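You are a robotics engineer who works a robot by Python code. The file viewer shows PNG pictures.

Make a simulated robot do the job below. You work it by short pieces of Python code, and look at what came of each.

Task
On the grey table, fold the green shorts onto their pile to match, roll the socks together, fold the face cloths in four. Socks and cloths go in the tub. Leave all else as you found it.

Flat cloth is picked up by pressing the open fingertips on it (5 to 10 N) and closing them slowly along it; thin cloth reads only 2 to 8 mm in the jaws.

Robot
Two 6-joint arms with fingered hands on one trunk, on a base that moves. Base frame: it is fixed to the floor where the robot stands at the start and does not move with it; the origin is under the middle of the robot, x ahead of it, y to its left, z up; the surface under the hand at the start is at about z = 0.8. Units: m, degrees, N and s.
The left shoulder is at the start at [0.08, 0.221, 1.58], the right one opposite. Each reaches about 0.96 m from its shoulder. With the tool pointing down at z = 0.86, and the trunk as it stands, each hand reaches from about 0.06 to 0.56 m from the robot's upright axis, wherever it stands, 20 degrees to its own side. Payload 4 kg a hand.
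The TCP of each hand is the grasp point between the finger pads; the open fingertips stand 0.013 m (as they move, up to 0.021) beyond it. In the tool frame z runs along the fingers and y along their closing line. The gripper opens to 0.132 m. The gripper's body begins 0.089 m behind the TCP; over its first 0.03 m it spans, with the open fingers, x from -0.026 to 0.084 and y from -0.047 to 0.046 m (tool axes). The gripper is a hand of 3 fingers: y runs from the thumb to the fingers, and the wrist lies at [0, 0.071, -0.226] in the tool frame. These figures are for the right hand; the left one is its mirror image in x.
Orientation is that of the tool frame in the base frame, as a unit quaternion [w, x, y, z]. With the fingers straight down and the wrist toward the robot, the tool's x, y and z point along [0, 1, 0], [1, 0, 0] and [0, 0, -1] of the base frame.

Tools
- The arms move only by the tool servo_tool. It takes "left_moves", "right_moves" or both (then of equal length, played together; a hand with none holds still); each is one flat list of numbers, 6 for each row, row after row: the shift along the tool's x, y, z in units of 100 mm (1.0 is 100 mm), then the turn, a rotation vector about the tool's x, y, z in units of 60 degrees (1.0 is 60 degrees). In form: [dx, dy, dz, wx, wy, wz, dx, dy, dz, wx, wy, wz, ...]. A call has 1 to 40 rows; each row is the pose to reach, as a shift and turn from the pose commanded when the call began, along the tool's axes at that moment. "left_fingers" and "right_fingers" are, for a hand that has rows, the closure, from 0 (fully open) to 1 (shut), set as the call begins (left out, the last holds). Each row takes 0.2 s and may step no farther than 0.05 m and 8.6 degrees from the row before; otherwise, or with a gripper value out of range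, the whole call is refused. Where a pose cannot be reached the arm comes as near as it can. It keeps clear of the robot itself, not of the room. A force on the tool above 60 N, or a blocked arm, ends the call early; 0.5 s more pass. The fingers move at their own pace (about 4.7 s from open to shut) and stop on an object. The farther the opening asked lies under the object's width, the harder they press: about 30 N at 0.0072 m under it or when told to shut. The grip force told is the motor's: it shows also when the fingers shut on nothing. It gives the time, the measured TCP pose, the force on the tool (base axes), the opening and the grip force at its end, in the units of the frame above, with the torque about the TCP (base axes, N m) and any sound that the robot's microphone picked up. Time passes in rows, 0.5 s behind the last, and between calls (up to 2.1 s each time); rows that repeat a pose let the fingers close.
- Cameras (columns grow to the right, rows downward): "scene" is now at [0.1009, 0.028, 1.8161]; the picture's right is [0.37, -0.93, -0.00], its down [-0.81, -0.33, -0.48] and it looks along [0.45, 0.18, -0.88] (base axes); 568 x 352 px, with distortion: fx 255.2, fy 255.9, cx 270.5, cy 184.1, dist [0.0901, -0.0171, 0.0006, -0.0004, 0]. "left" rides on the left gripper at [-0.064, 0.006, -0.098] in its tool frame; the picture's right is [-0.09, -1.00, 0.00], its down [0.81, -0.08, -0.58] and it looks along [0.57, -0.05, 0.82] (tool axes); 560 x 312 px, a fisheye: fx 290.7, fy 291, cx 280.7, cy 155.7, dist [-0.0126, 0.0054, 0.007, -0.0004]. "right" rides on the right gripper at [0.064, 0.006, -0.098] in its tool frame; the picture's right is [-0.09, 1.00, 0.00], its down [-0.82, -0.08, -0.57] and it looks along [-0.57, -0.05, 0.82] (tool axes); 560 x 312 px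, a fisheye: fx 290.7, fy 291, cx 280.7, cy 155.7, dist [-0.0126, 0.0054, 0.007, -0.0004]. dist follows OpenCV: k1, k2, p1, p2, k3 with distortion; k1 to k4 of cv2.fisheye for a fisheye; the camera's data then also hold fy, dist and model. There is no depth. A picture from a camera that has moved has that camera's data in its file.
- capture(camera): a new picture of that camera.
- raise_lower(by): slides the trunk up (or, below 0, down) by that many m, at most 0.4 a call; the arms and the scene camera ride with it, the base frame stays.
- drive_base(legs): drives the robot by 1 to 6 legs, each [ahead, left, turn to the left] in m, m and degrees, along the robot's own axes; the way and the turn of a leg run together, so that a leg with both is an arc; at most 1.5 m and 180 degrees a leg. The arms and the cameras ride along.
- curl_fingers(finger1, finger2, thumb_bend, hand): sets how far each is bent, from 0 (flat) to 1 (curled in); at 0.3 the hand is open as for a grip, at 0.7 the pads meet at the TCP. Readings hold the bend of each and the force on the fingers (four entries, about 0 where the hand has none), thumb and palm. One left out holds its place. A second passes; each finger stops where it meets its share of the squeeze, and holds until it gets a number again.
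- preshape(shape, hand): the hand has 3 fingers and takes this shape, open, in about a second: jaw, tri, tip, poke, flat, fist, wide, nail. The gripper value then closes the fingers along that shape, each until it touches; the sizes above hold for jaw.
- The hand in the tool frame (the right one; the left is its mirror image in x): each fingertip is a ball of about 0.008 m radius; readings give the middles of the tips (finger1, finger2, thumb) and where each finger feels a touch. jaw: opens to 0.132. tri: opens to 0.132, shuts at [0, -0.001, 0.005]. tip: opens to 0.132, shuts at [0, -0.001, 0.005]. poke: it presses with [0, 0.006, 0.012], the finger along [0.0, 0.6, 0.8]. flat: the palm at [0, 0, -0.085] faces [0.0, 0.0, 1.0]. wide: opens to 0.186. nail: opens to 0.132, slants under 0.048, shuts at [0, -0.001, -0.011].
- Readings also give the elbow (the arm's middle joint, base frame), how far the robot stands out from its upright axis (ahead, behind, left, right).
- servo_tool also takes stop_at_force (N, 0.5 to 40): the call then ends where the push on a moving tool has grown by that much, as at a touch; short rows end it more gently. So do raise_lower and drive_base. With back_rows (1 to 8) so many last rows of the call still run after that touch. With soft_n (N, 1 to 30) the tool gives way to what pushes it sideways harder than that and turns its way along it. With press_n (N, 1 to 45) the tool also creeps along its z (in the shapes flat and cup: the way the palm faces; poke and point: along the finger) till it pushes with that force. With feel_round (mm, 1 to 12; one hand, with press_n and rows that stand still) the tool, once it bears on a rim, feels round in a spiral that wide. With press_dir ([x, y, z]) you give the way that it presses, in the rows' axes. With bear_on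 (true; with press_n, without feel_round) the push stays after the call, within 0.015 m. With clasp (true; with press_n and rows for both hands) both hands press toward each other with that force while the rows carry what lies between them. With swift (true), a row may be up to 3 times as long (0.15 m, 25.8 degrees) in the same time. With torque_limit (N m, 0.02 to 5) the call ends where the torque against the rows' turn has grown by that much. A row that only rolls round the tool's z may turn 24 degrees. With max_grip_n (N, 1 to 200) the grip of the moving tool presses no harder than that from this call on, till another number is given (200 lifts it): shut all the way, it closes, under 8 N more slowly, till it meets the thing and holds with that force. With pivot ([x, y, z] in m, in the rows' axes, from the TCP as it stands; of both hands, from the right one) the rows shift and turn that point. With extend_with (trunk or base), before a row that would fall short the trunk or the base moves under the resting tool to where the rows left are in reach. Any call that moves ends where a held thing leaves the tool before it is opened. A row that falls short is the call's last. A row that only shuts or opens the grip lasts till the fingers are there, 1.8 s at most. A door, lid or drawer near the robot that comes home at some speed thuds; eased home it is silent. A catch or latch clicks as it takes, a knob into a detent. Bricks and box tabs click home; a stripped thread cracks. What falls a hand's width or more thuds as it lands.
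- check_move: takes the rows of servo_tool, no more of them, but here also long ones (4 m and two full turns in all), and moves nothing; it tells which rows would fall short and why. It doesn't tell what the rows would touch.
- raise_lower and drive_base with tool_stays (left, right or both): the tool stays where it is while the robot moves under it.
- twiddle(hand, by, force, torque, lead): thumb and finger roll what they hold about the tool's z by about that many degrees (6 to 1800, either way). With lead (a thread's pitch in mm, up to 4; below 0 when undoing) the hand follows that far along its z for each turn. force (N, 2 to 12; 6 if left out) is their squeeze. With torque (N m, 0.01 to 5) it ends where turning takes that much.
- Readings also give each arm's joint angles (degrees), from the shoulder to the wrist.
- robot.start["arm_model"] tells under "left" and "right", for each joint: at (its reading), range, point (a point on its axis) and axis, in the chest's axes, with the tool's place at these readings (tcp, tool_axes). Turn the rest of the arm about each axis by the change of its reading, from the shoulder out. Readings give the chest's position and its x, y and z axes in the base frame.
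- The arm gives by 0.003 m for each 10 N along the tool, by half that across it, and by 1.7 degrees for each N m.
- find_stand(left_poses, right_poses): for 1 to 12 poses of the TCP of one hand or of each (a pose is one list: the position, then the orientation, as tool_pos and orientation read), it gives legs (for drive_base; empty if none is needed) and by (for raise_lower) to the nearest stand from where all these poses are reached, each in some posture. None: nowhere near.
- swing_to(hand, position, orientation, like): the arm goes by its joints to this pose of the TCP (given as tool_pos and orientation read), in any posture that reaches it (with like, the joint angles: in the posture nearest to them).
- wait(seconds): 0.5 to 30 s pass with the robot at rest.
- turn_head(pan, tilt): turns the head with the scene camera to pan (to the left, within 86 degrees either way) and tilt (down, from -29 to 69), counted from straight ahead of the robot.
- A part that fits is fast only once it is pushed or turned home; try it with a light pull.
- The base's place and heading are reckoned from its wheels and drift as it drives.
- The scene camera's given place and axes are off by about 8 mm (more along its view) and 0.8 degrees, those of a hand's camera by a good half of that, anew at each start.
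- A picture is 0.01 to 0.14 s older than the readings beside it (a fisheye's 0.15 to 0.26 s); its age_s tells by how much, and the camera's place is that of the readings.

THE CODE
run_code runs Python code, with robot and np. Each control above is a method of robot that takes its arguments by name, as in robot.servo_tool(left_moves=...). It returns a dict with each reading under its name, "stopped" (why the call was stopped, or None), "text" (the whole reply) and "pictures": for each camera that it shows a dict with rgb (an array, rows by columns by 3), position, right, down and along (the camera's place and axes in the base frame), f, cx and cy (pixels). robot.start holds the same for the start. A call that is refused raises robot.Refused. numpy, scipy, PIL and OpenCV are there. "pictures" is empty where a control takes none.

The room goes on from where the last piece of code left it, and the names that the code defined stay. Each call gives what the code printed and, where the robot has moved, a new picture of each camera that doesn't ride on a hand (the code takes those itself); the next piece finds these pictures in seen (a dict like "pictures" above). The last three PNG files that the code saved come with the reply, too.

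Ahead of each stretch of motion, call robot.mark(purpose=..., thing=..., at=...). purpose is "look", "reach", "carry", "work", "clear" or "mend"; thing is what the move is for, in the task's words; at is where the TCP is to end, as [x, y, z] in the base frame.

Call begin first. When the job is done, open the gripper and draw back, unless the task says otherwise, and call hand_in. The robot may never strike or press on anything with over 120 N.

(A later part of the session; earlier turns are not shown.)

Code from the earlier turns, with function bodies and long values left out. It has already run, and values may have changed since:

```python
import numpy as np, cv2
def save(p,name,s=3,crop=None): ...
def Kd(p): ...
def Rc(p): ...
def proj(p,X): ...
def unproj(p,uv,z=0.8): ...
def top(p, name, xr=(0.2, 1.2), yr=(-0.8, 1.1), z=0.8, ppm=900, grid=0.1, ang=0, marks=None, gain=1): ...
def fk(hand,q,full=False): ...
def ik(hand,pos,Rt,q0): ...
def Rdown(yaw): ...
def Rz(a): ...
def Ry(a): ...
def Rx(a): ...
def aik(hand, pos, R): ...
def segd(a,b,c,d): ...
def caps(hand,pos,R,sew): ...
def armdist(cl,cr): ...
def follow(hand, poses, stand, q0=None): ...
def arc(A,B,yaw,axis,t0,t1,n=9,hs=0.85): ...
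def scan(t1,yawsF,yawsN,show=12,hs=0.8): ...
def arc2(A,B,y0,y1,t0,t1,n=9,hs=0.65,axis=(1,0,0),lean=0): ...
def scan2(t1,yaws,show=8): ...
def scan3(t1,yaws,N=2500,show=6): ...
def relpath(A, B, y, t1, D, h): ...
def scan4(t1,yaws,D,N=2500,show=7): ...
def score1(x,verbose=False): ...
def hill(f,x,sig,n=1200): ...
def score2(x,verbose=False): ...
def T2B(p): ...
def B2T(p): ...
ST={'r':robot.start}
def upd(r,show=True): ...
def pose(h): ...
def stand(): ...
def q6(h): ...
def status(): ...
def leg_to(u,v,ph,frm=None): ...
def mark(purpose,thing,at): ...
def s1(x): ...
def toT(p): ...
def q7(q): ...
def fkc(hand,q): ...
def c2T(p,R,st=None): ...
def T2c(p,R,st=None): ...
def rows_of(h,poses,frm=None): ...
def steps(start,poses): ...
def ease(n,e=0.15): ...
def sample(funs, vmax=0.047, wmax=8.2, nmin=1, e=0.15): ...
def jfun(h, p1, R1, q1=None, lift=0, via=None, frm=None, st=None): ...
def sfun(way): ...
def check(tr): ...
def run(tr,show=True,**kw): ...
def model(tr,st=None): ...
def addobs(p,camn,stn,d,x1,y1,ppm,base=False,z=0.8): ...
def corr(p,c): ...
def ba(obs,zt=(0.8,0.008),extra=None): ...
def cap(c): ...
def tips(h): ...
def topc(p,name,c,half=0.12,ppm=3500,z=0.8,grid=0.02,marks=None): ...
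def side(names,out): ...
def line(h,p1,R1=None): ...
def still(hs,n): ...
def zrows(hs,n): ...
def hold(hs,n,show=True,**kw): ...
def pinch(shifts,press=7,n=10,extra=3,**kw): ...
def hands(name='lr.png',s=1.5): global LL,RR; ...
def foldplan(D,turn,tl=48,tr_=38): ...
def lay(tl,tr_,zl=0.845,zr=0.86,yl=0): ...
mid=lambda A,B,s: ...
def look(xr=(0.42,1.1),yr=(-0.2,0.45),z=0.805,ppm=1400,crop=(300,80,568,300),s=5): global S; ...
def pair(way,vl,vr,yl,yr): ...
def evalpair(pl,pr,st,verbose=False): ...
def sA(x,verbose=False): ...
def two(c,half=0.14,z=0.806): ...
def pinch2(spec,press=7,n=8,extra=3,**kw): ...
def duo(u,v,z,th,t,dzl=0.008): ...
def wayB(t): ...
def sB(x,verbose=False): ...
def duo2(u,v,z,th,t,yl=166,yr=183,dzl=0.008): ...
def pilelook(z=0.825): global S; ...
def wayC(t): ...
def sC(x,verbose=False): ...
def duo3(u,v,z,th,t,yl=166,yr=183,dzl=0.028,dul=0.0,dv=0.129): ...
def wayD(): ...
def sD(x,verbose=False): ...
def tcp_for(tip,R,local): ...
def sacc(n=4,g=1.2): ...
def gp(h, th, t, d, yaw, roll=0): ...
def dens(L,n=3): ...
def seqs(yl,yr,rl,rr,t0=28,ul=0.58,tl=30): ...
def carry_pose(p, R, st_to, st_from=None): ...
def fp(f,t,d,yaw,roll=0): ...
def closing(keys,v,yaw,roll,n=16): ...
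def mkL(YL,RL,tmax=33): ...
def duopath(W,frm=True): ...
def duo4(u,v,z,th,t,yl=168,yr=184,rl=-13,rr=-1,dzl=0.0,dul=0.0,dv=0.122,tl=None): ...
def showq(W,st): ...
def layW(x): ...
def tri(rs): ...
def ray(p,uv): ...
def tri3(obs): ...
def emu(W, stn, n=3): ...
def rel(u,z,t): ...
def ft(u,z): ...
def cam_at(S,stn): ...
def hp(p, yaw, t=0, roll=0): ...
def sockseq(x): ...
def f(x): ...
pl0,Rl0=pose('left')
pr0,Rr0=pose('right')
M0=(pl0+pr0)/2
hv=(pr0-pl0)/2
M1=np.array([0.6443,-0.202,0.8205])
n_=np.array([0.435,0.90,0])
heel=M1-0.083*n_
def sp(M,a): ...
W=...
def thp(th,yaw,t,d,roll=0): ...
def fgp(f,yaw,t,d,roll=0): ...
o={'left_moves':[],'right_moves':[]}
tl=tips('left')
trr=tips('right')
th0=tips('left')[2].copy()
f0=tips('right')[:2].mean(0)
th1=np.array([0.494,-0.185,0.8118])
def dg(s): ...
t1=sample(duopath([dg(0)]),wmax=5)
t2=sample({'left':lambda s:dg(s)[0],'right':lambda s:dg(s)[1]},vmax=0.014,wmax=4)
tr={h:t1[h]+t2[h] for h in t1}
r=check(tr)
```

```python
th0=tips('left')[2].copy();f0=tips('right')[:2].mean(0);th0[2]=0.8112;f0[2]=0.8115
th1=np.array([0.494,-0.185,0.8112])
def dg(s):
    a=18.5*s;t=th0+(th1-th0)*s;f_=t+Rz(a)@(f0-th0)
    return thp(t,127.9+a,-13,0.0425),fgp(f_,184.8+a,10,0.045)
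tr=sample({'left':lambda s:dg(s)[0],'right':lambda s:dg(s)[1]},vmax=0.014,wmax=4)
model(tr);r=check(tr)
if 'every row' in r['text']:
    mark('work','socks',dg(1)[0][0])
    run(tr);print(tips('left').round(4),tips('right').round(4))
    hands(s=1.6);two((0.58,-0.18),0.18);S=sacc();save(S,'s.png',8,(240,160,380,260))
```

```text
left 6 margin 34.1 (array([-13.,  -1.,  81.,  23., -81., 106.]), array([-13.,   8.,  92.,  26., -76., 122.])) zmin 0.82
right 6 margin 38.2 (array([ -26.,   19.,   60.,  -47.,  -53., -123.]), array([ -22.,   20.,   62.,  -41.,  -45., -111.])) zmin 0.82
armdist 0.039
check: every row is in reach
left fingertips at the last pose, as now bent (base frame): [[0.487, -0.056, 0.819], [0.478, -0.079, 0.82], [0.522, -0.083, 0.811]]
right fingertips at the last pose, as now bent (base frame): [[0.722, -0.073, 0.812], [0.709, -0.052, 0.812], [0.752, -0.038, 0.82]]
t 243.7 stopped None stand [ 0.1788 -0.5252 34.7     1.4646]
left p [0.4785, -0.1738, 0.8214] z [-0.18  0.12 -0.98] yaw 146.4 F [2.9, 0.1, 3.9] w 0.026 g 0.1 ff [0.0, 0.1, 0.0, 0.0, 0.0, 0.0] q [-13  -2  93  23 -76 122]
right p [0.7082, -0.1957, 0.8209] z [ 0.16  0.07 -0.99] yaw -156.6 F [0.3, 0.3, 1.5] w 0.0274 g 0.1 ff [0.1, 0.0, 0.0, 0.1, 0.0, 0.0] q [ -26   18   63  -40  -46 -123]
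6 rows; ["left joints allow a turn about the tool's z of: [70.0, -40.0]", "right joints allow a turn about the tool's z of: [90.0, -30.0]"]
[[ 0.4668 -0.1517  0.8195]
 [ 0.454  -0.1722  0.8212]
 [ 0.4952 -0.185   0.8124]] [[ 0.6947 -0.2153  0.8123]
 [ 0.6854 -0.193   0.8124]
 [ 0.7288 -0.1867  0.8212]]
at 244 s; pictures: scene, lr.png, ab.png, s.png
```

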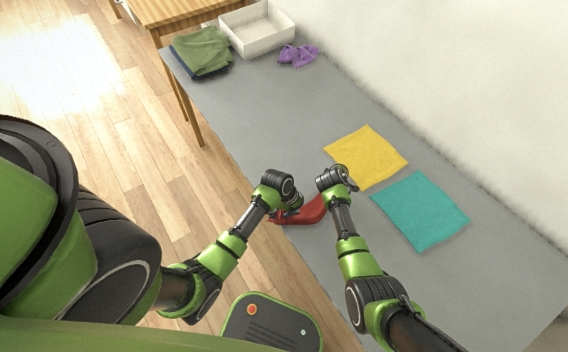

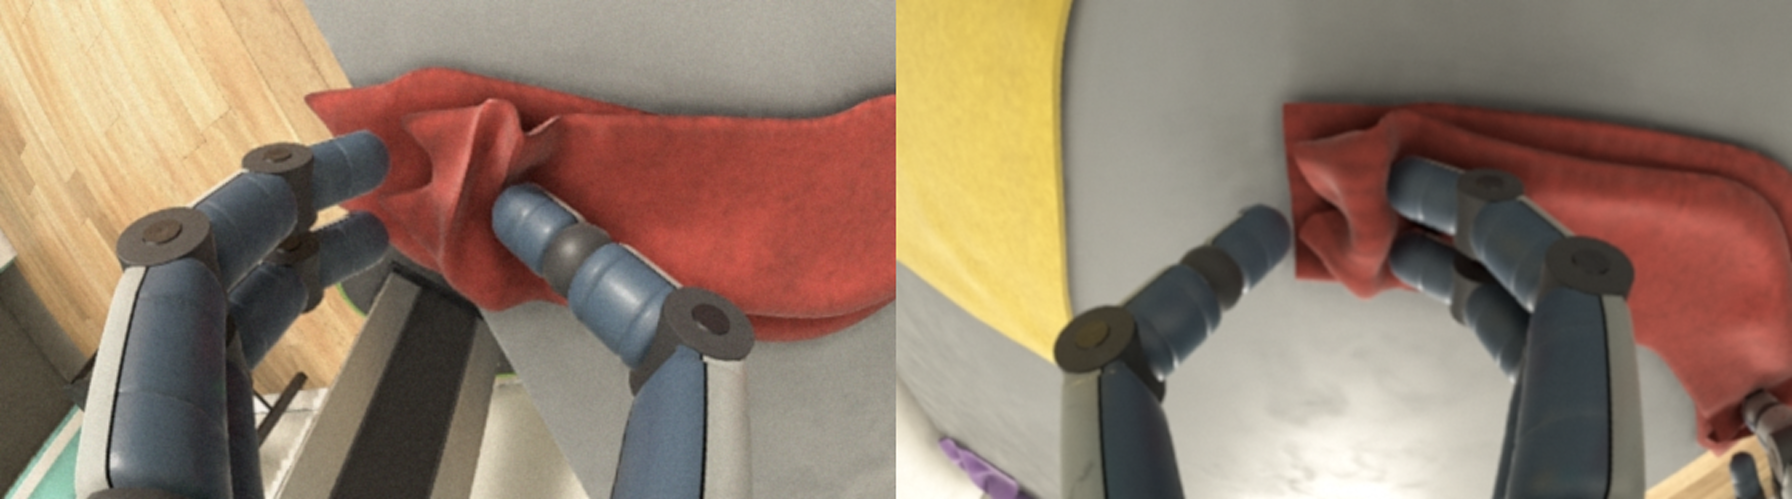

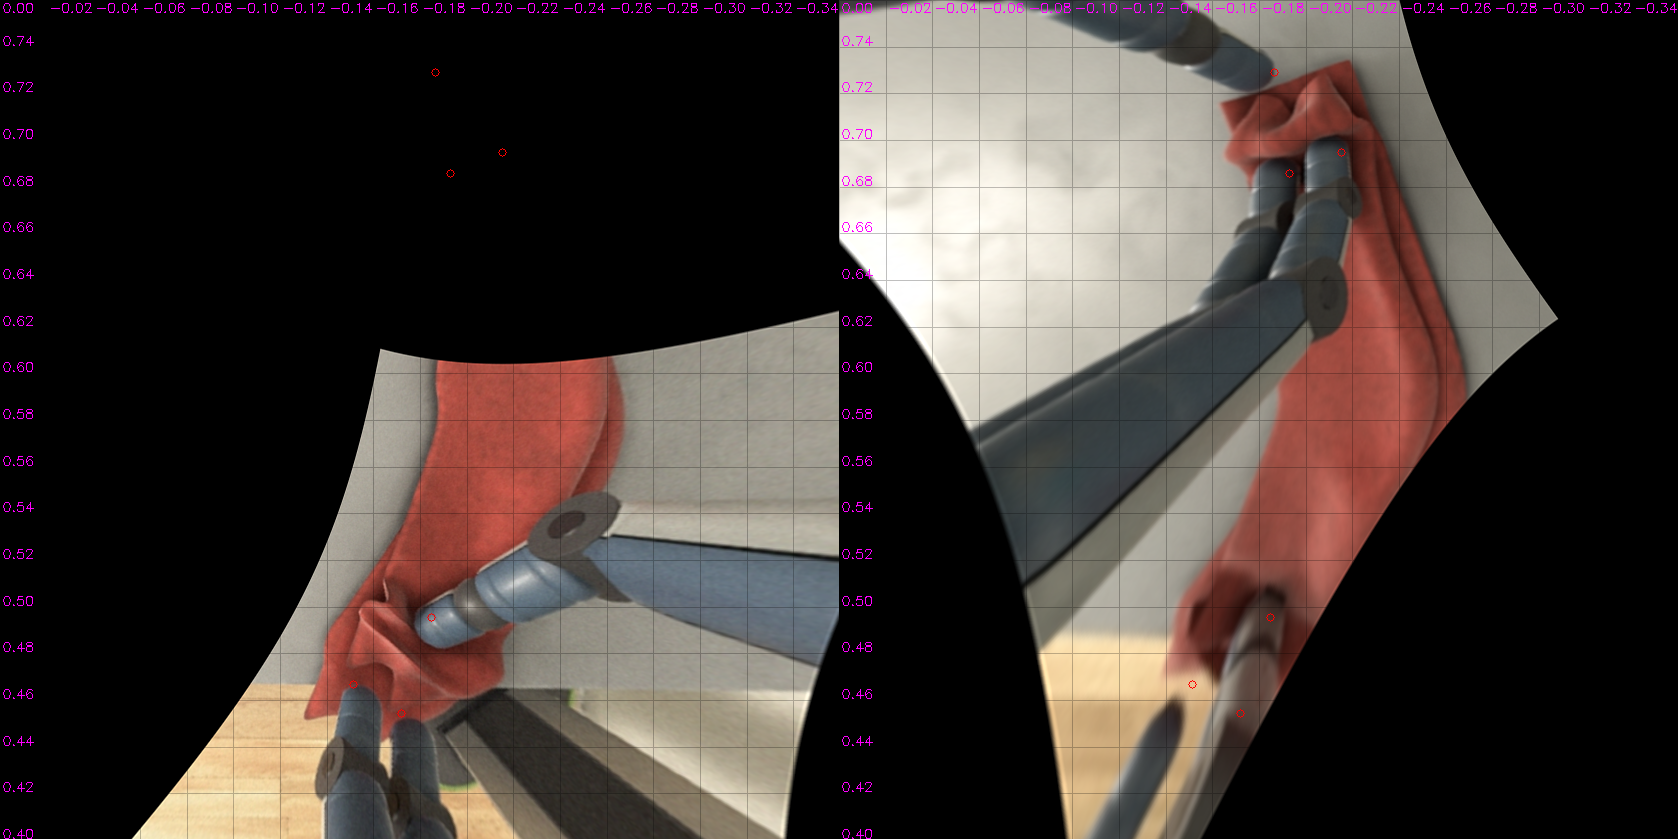

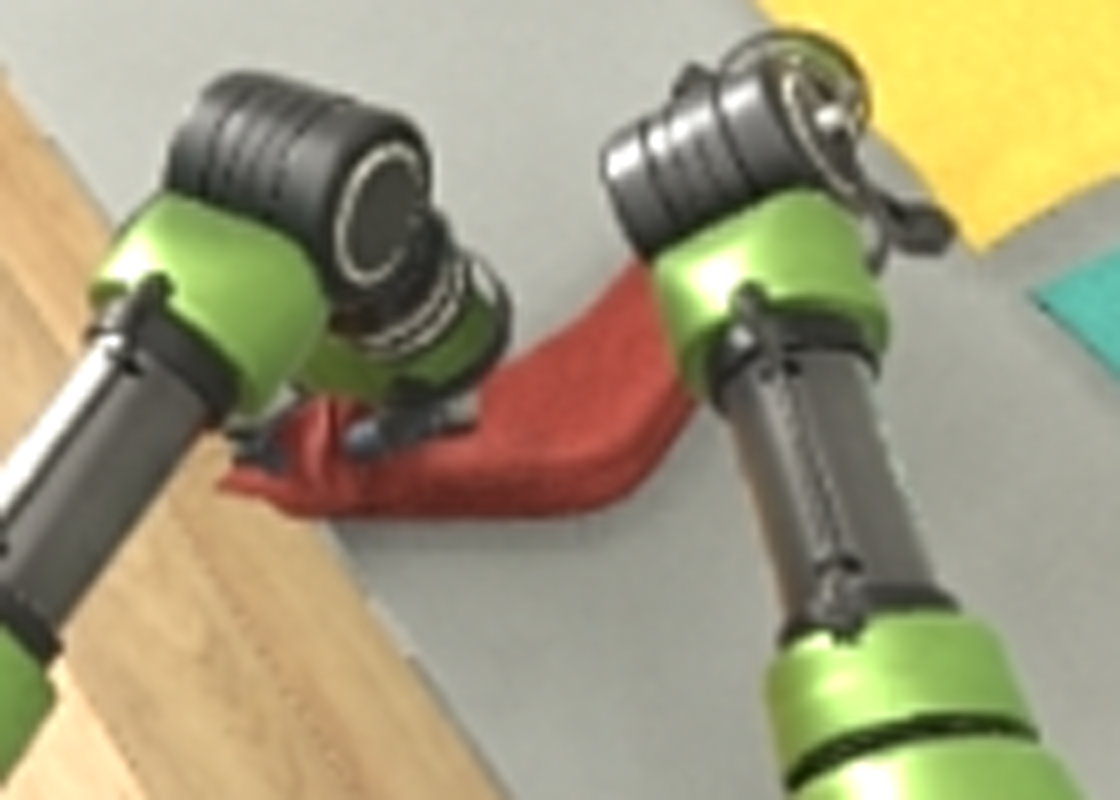

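```python
th0=tips('left')[2].copy();th0[2]=0.8116
TH=np.array([0.478,-0.178,0.8116]);YW=151
L=[]
for i in range(11):
    k=min(1,(i+1)/4);d=min(0.08,0.0425+0.0056*(i+1));t=np.interp(i+1,[0,3,6,11],[-13,-12,-3,23])
    L.append(thp(th0+(TH-th0)*k,146.4+(YW-146.4)*k,t,d))
pr0,Rr0=pose('right');PK=hp((0.56,-0.39,0.875),165)
fr=sfun([(pr0,Rr0),(pr0+[0,-0.005,0.04],Rr0),((0.66,-0.31,0.885),mid(Rr0,PK[1],0.6)),PK])
tr={'left':L,'right':[fr(s) for s in ease(11)]};print(steps(pose('right'),tr['right']))
L2=[thp(TH,YW,np.interp(i+1,[0,6,7,11],[23,30,28,2]),max(0.043,0.08-0.0056*(i+1))) for i in range(11)]
model({'left':L+L2,'right':tr['right']+[PK]*11});r=check({'left':L+L2,'right':tr['right']+[PK]*11})
if 'every row' in r['text']:
    mark('work','socks',L2[-1][0])
    run(tr,left_fingers=0.515,right_fingers=0.3);print(tips('left').round(4));hands('lr0.png',s=1.6)
    if ST['r']['stopped'] is None:
        run({'left':L2},left_fingers=0.8);print(tips('left').round(4))
    hands(s=1.6);S=sacc(2);save(S,'s.png',8,(240,160,380,260))
```

```text
(np.float64(0.044493631747322064), np.float64(7.072609206388769))
left 22 margin 39.3 (array([-12., -11.,  85.,  23., -76.,  79.]), array([ 14.,  -2.,  98.,  73., -69., 122.])) zmin 0.8
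right 22 margin 23.7 (array([ -32.,  -10.,   64.,  -40.,  -91., -129.]), array([ -25.,   19.,  108.,  -36.,  -46., -101.])) zmin 0.829
armdist 0.05
check: every row is in reach
left fingertips at the last pose, as now bent (base frame): [[0.466, -0.055, 0.807], [0.459, -0.078, 0.808], [0.504, -0.08, 0.81]]
right fingertips at the last pose, as now bent (base frame): [[0.604, -0.281, 0.869], [0.605, -0.257, 0.869], [0.648, -0.271, 0.87]]
t 246.6 stopped None stand [ 0.1788 -0.5252 34.7     1.4645]
left p [0.4429, -0.1594, 0.7992] z [ 0.34 -0.18 -0.92] yaw 151.0 F [-0.1, -1.2, 3.3] w 0.0622 g 0.0 ff [0.1, 0.1, 0.0, 0.0, 0.0, 0.1] q [ 14 -12  90  65 -73  85]
right p [0.5598, -0.3895, 0.8746] z [ 0. -0. -1.] yaw 164.9 F [0.5, 0.1, 0.5] w 0.0928 g 0.0 ff [0.1, 0.0, 0.0, 0.1, 0.1, 0.0] q [ -33  -10  108  -40  -92 -101]
11 rows; ["left joints allow a turn about the tool's z of: [280.0, -60.0]", "right joints allow a turn about the tool's z of: [30.0, -60.0]"]
[[ 0.4196 -0.1324  0.7785]
 [ 0.4067 -0.1533  0.7784]
 [ 0.4756 -0.1779  0.8118]]
t 249.3 stopped None stand [ 0.1788 -0.5252 34.7     1.4645]
left p [0.4602, -0.1678, 0.8152] z [ 0.04 -0.02 -1.  ] yaw 151.1 F [0.4, -0.1, 2.9] w 0.0195 g 0.6 ff [0.1, 0.1, 0.0, 0.0, 0.0, 0.0] q [ -2  -9  97  39 -69 111]
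right p [0.5603, -0.3894, 0.8746] z [ 0. -0. -1.] yaw 165.0 F [0.2, -0.2, 0.9] w 0.0928 g 0.0 ff [0.0, 0.0, 0.0, 0.0, 0.0, 0.0] q [ -33  -10  108  -40  -92 -101]
11 rows; ["left joints allow a turn about the tool's z of: [80.0, -40.0]"]
[[ 0.4525 -0.1497  0.8091]
 [ 0.442  -0.1715  0.8095]
 [ 0.4772 -0.1775  0.813 ]]
at 250 s; pictures: scene, lr0.png, lr.png, s.png
```

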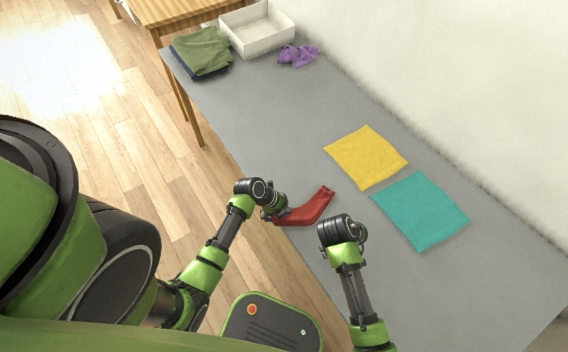

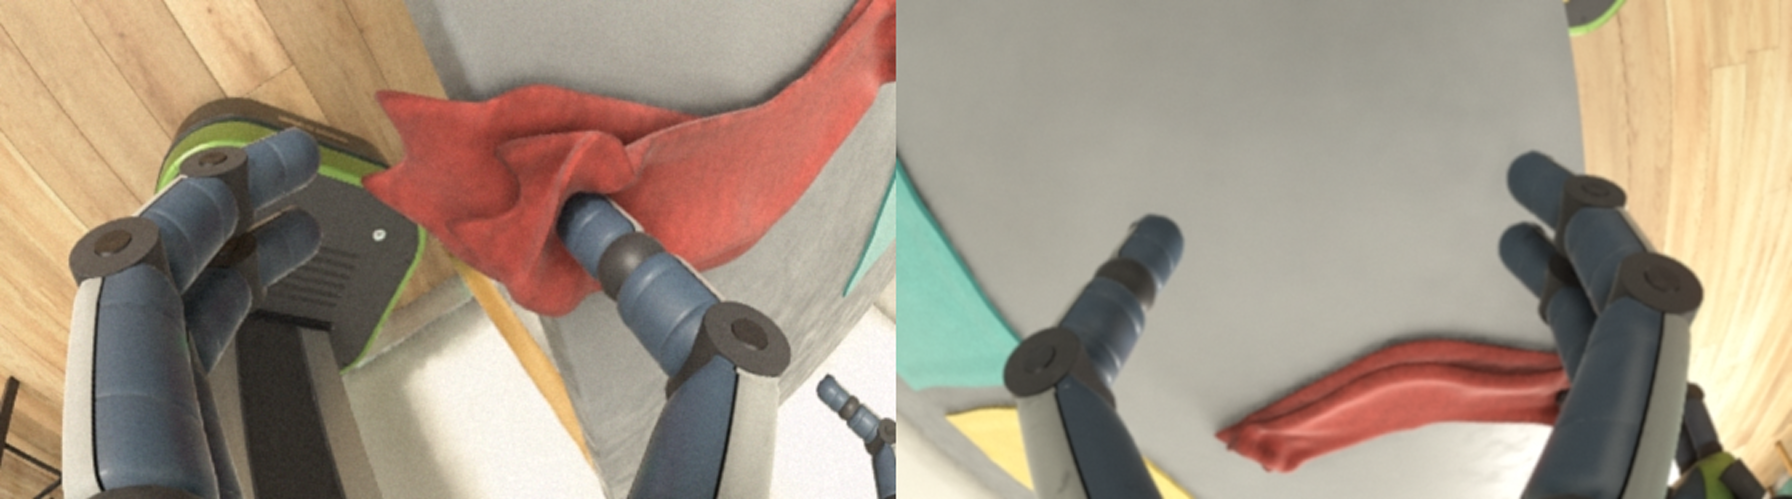

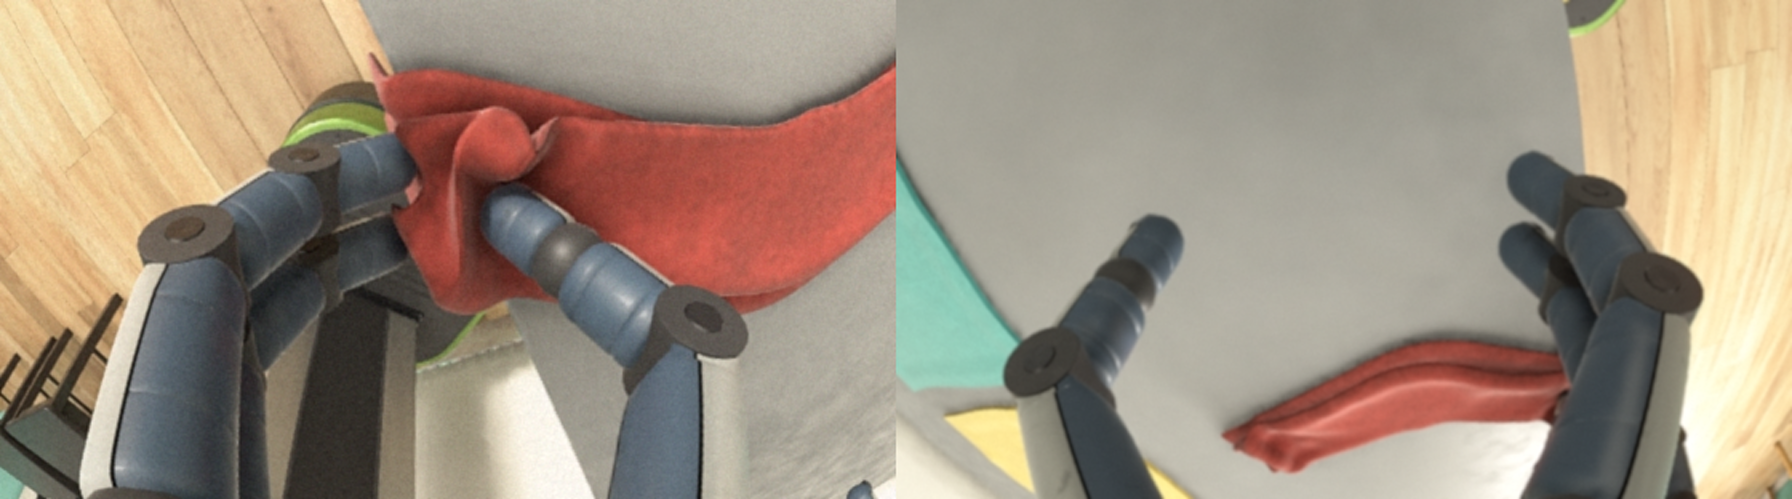

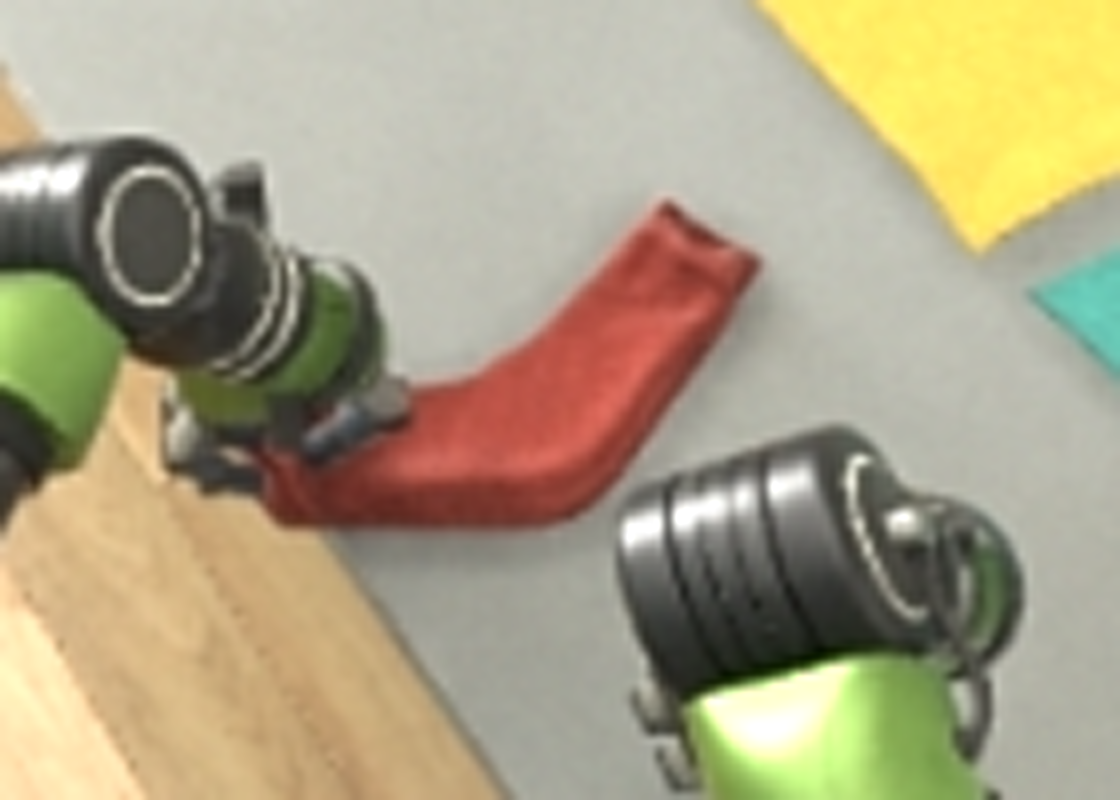

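```python
def hacc(h,n=3,g=1.0):
    s_=cap(h);acc=np.mean([s_['rgb'].astype(float)]+[cap(h)['rgb'].astype(float) for i in range(n-1)],0);s_['rgb']=np.clip(acc*g,0,255).astype(np.uint8);return s_
LL=hacc('left',3,1.15);save(LL,'l.png',6,(190,10,400,215))
topc(LL,'a.png',(0.48,-0.16),half=0.06,ppm=7000,marks=tips('left'),z=0.803,grid=0.01)
save(S,'s.png',16,(252,200,302,240))
print(LL['position'])
```

```text
[ 0.4823 -0.1118  0.9117]
at 250 s; pictures: l.png, a.png, s.png
```

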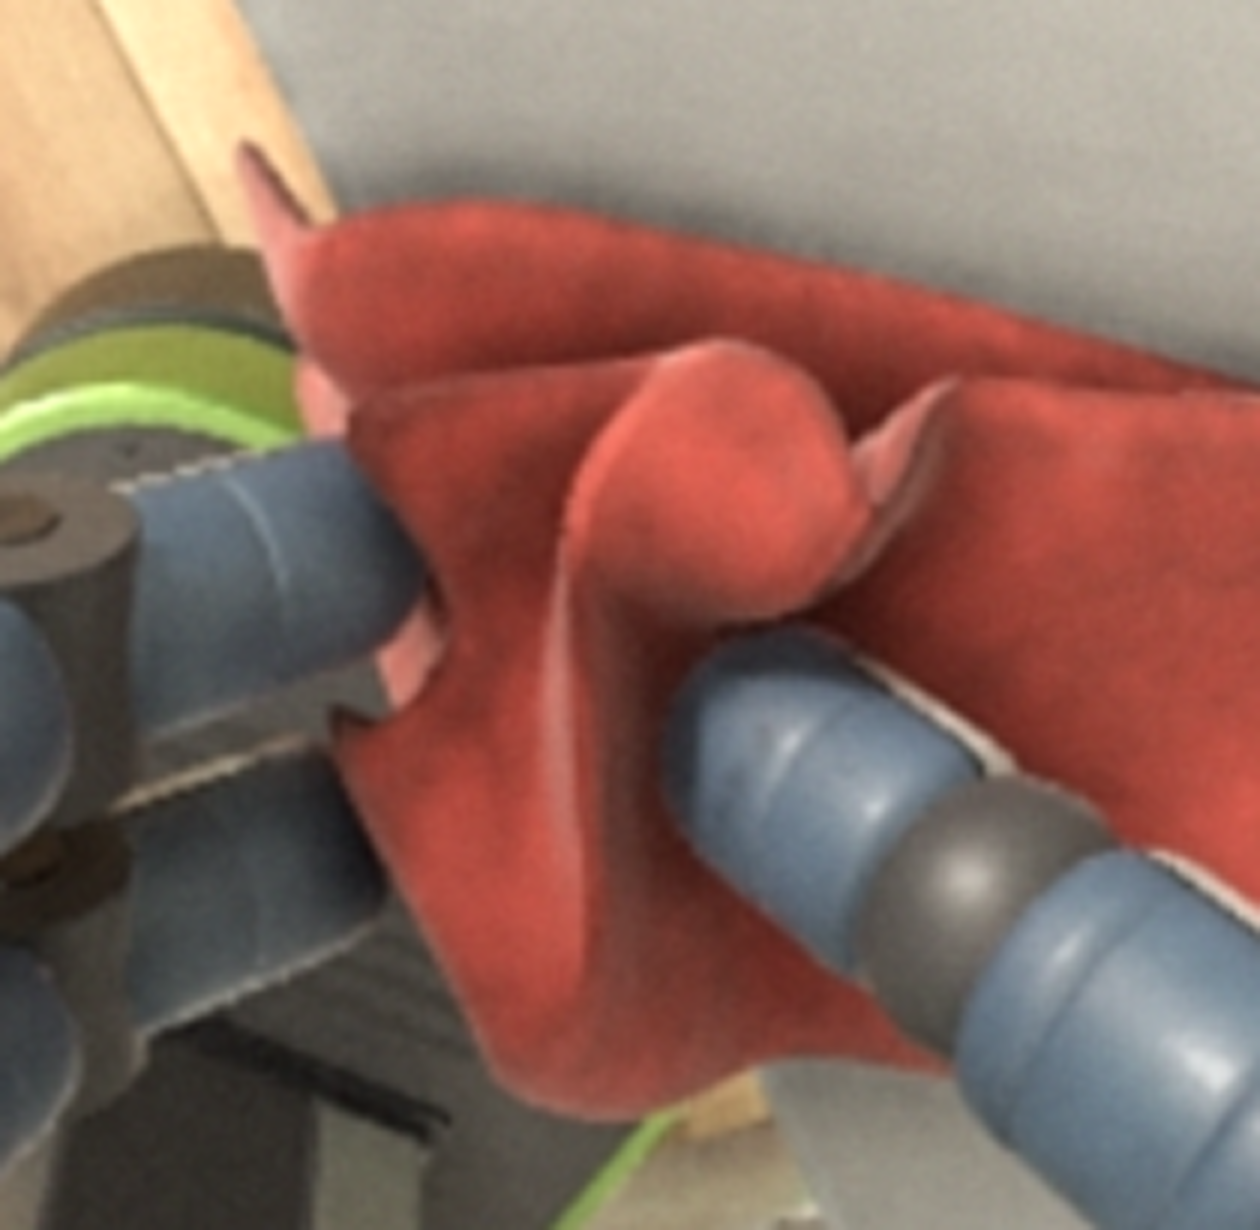

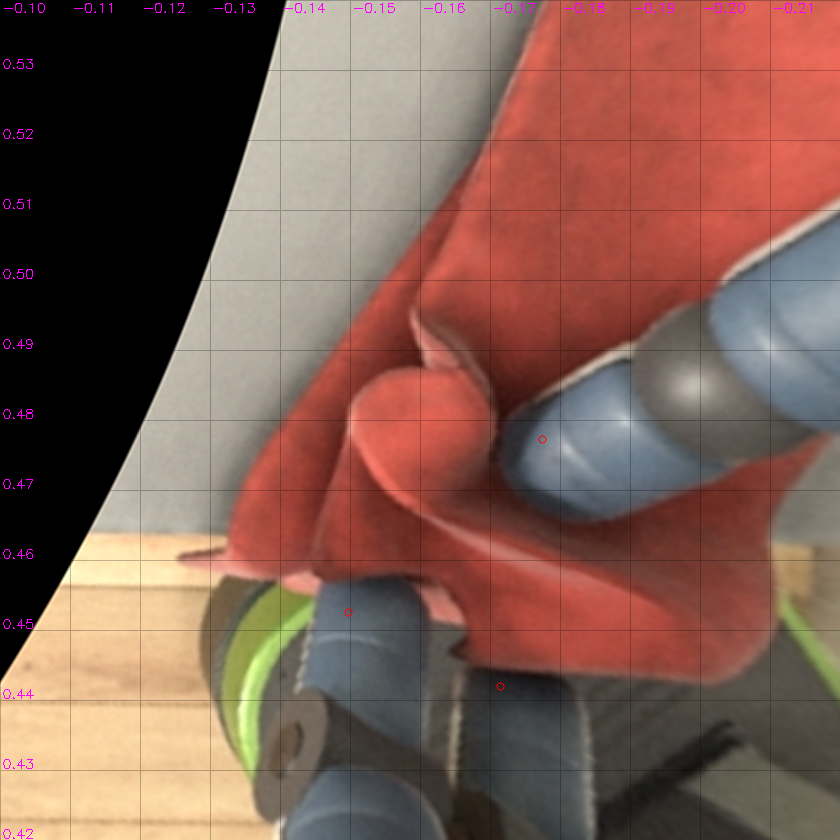

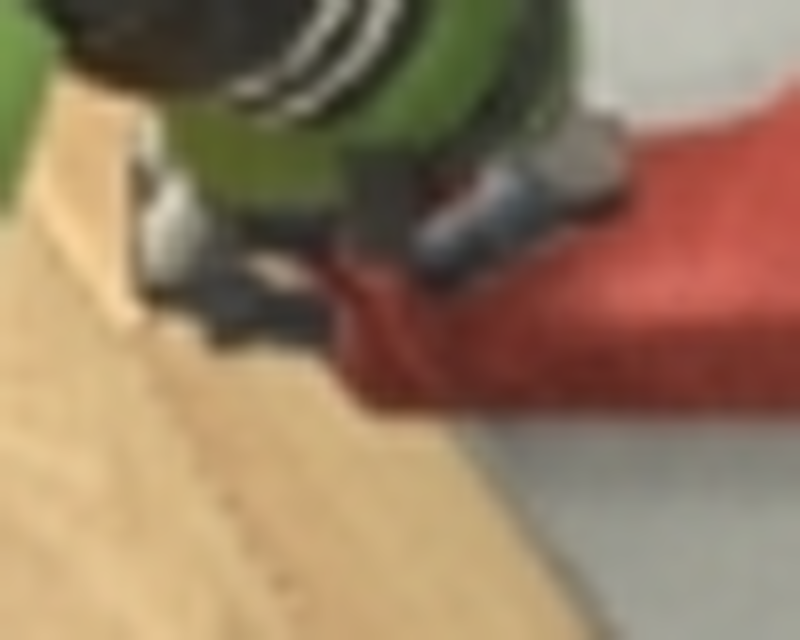

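```python
TH=np.array([0.4775,-0.178,0.8118]);YW=162
L=[thp(TH,151+(YW-151)*min(1,(i+1)/6),2+43*(i+1)/7,min(0.05,0.036+0.0056*(i+1))) for i in range(7)]
cy=np.cos(np.radians(180-YW))
def cornerpose(d):
    k=np.clip((0.042-d)/(0.042-0.018),0,1)
    th=TH+k*np.array([-0.011,0.011*np.tan(np.radians(180-YW)),0.002])
    return thp(th,YW,45-5*k,d)
L2=[cornerpose(max(0.018,0.05-0.0056*(i+1))) for i in range(9)]
for p,R in L2[:7]: print((p+R@[0.012,0.5*0,0]).round(4),end=' ')
model({'left':L+L2});r=check({'left':L+L2})
if 'every row' in r['text']:
    mark('mend','socks',L2[-1][0])
    run({'left':L},left_fingers=0.745);print(tips('left').round(4));LL=hacc('left',1);save(LL,'l0.png',3,(120,0,480,240))
    if ST['r']['stopped'] is None:
        run({'left':L2},left_fingers=1.0,press_n=3);print(tips('left').round(4))
    LL=hacc('left',2);save(LL,'l.png',3,(120,0,480,240));S=sacc(2);save(S,'s.png',10,(240,180,340,250))
```

```text
[ 0.4562 -0.1837  0.7989] [ 0.4565 -0.1838  0.8014] [ 0.4556 -0.1835  0.8041] [ 0.4549 -0.1833  0.8067] [ 0.4542 -0.1831  0.8093] [ 0.4538 -0.1829  0.8111] [ 0.4538 -0.1829  0.8111] left 16 margin 43.5 (array([  1., -15.,  77.,  46., -71.,  64.]), array([ 19., -10.,  96.,  94., -64., 106.])) zmin 0.797
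check: every row is in reach
left fingertips at the last pose, as now bent (base frame): [[0.476, -0.064, 0.797], [0.472, -0.088, 0.797], [0.498, -0.079, 0.82]]
t 251.8 stopped None stand [ 0.1788 -0.5252 34.7     1.4646]
left p [0.4573, -0.1712, 0.7961] z [ 0.67 -0.22 -0.71] yaw 162.0 F [-0.5, -2.3, 2.0] w 0.0336 g 0.0 ff [0.0, 0.1, 0.0, 0.0, 0.0, 0.1] q [ 20 -14  77  93 -72  64]
right p [0.5601, -0.3893, 0.8747] z [ 0. -0. -1.] yaw 165.0 F [0.4, 0.0, 0.7] w 0.0928 g 0.1 ff [0.1, 0.0, 0.0, 0.0, 0.0, 0.0] q [ -33  -10  108  -40  -92 -101]
7 rows; ["left joints allow a turn about the tool's z of: [260.0, -70.0]"]
[[ 0.4473 -0.1547  0.7753]
 [ 0.4409 -0.1781  0.7756]
 [ 0.4785 -0.1783  0.8123]]
t 254.2 stopped None stand [ 0.1788 -0.5252 34.7     1.4646]
left p [0.4571, -0.1719, 0.8098] z [ 0.61 -0.19 -0.77] yaw 162.3 F [-4.5, -2.9, 2.2] w 0.0 g 7.0 ff [0.2, 0.0, 0.0, 0.0, 0.0, 0.0] q [ 17 -16  85  87 -67  72]
right p [0.5595, -0.3894, 0.8749] z [ 0. -0. -1.] yaw 165.0 F [0.2, 0.1, 0.8] w 0.0928 g 0.1 ff [0.0, 0.0, 0.0, 0.0, 0.0, 0.0] q [ -33  -10  108  -40  -92 -101]
9 rows; ["left joints allow a turn about the tool's z of: [270.0, -60.0]"]
[[ 0.4547 -0.1581  0.7974]
 [ 0.4523 -0.1822  0.7988]
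 [ 0.4648 -0.1749  0.8102]]
at 254 s; pictures: scene, l0.png, l.png, s.png
```

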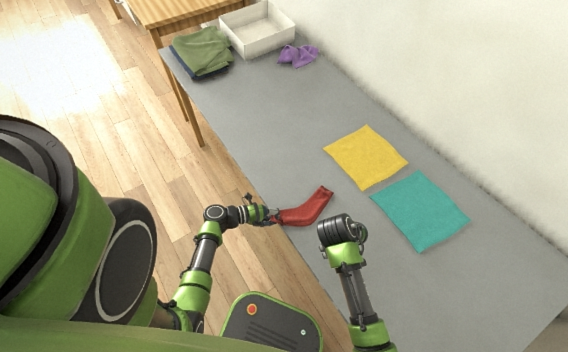

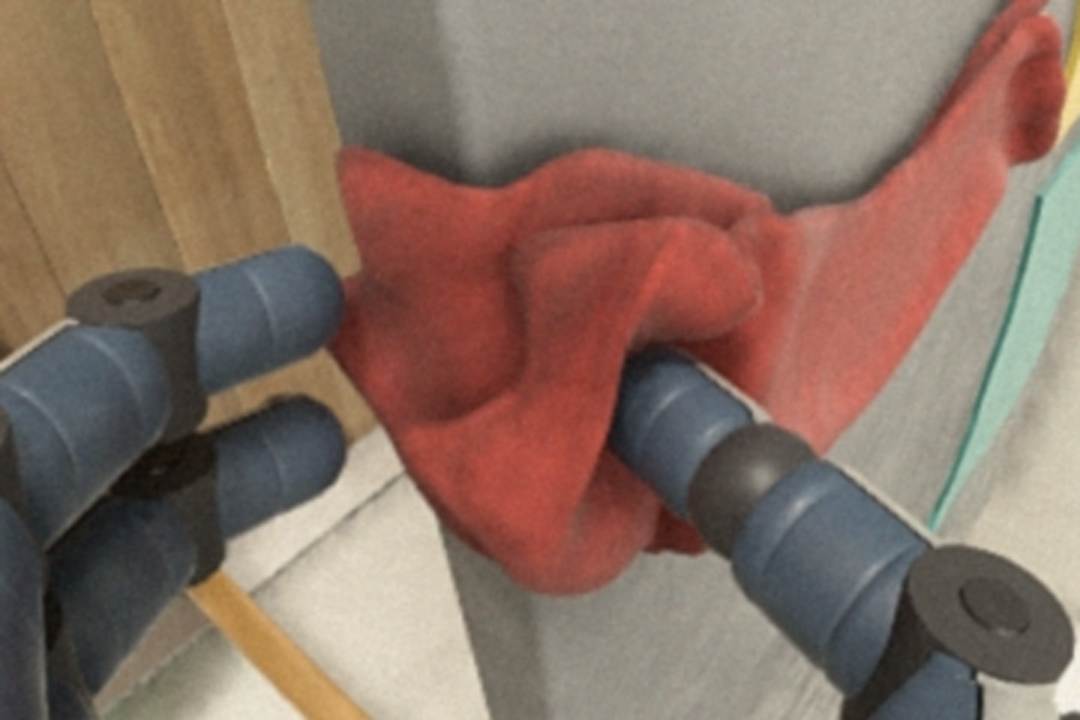

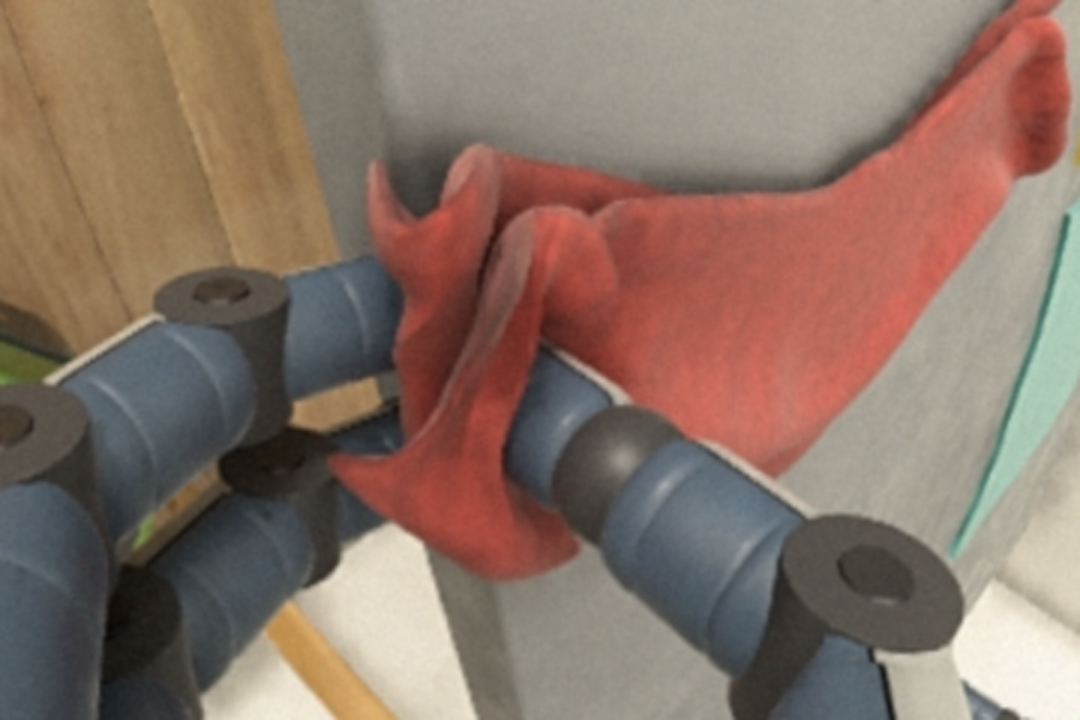

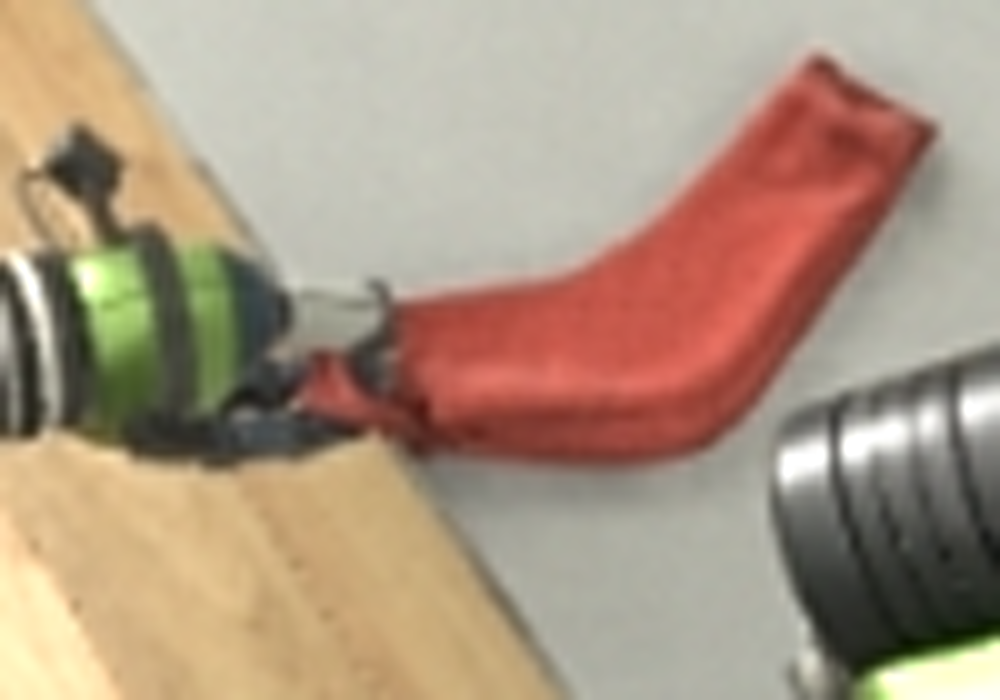

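```python
def cp(P0,dirn,s,z,t,yaw=None,d=0.018,ref='c',lat=0.0):
    e=Rz(dirn)@[1,0,0];n=Rz(dirn)@[0,1,0];p=np.array([P0[0],P0[1],0])+s*e+lat*n+[0,0,z];R=hp((0,0,0),dirn+180 if yaw is None else yaw,t)[1]
    loc={'c':[0,0,0.0045],'t':[0,-d/2,0.004],'f':[0,d/2,0.005]}[ref]
    return tcp_for(p,R,loc),R
P0=(0.459,-0.172)
W=[pose('left'),cp(P0,-27,-0.001,0.828,28,160),cp(P0,-27,0.012,0.848,8,158),cp(P0,-27,0.034,0.851,-14,156),cp(P0,-27,0.054,0.839,-29,155),cp(P0,-27,0.061,0.826,-32,155)]
tr=sample({'left':sfun(W)},vmax=0.02,wmax=8);model({'left':tr['left'],'right':[pose('right')]*len(tr['left'])});r=check(tr)
def sview(c=None):
    global LL,S
    LL=hacc('left',2,1.1);save(LL,'l.png',3,(100,0,500,260));S=sacc(2);save(S,'s.png',10,(250,175,350,245))
if 'every row' in r['text']:
    mark('work','socks',W[-1][0])
    run(tr);print(tips('left').round(4));RR=cap('right');save(RR,'r.png',3,(160,120,560,312));sview()
```

```text
left 11 margin 26.9 (array([-25., -16.,  76.,   5., -83.,  78.]), array([ 15.,  13., 104.,  82., -63., 145.])) zmin 0.818
right 11 margin 23.5 (array([ -33.,  -10.,  108.,  -40.,  -91., -101.]), array([ -33.,  -10.,  108.,  -40.,  -91., -101.])) zmin 0.875
armdist 0.023
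check: every row is in reach
left fingertips at the last pose, as now bent (base frame): [[0.537, -0.079, 0.832], [0.534, -0.104, 0.828], [0.551, -0.095, 0.822]]
t 257.0 stopped None stand [ 0.1788 -0.5252 34.7     1.4646]
left p [0.517, -0.2015, 0.8293] z [-0.48  0.23 -0.85] yaw 155.0 F [1.6, 1.1, 0.1] w 0.0 g 28.1 ff [0.0, 0.0, 0.0, 0.0, 0.1, 0.0] q [-26  12  76   4 -82 145]
right p [0.5601, -0.3898, 0.8747] z [ 0. -0. -1.] yaw 165.0 F [0.2, 0.0, 0.6] w 0.0928 g 0.0 ff [0.1, 0.0, 0.1, 0.1, 0.1, 0.0] q [ -33  -10  108  -40  -92 -101]
11 rows; ["left joints allow a turn about the tool's z of: [80.0, -20.0]"]
[[ 0.5112 -0.1861  0.8299]
 [ 0.5024 -0.2071  0.8271]
 [ 0.5202 -0.2029  0.8239]]
at 257 s; pictures: scene, r.png, l.png, s.png
```

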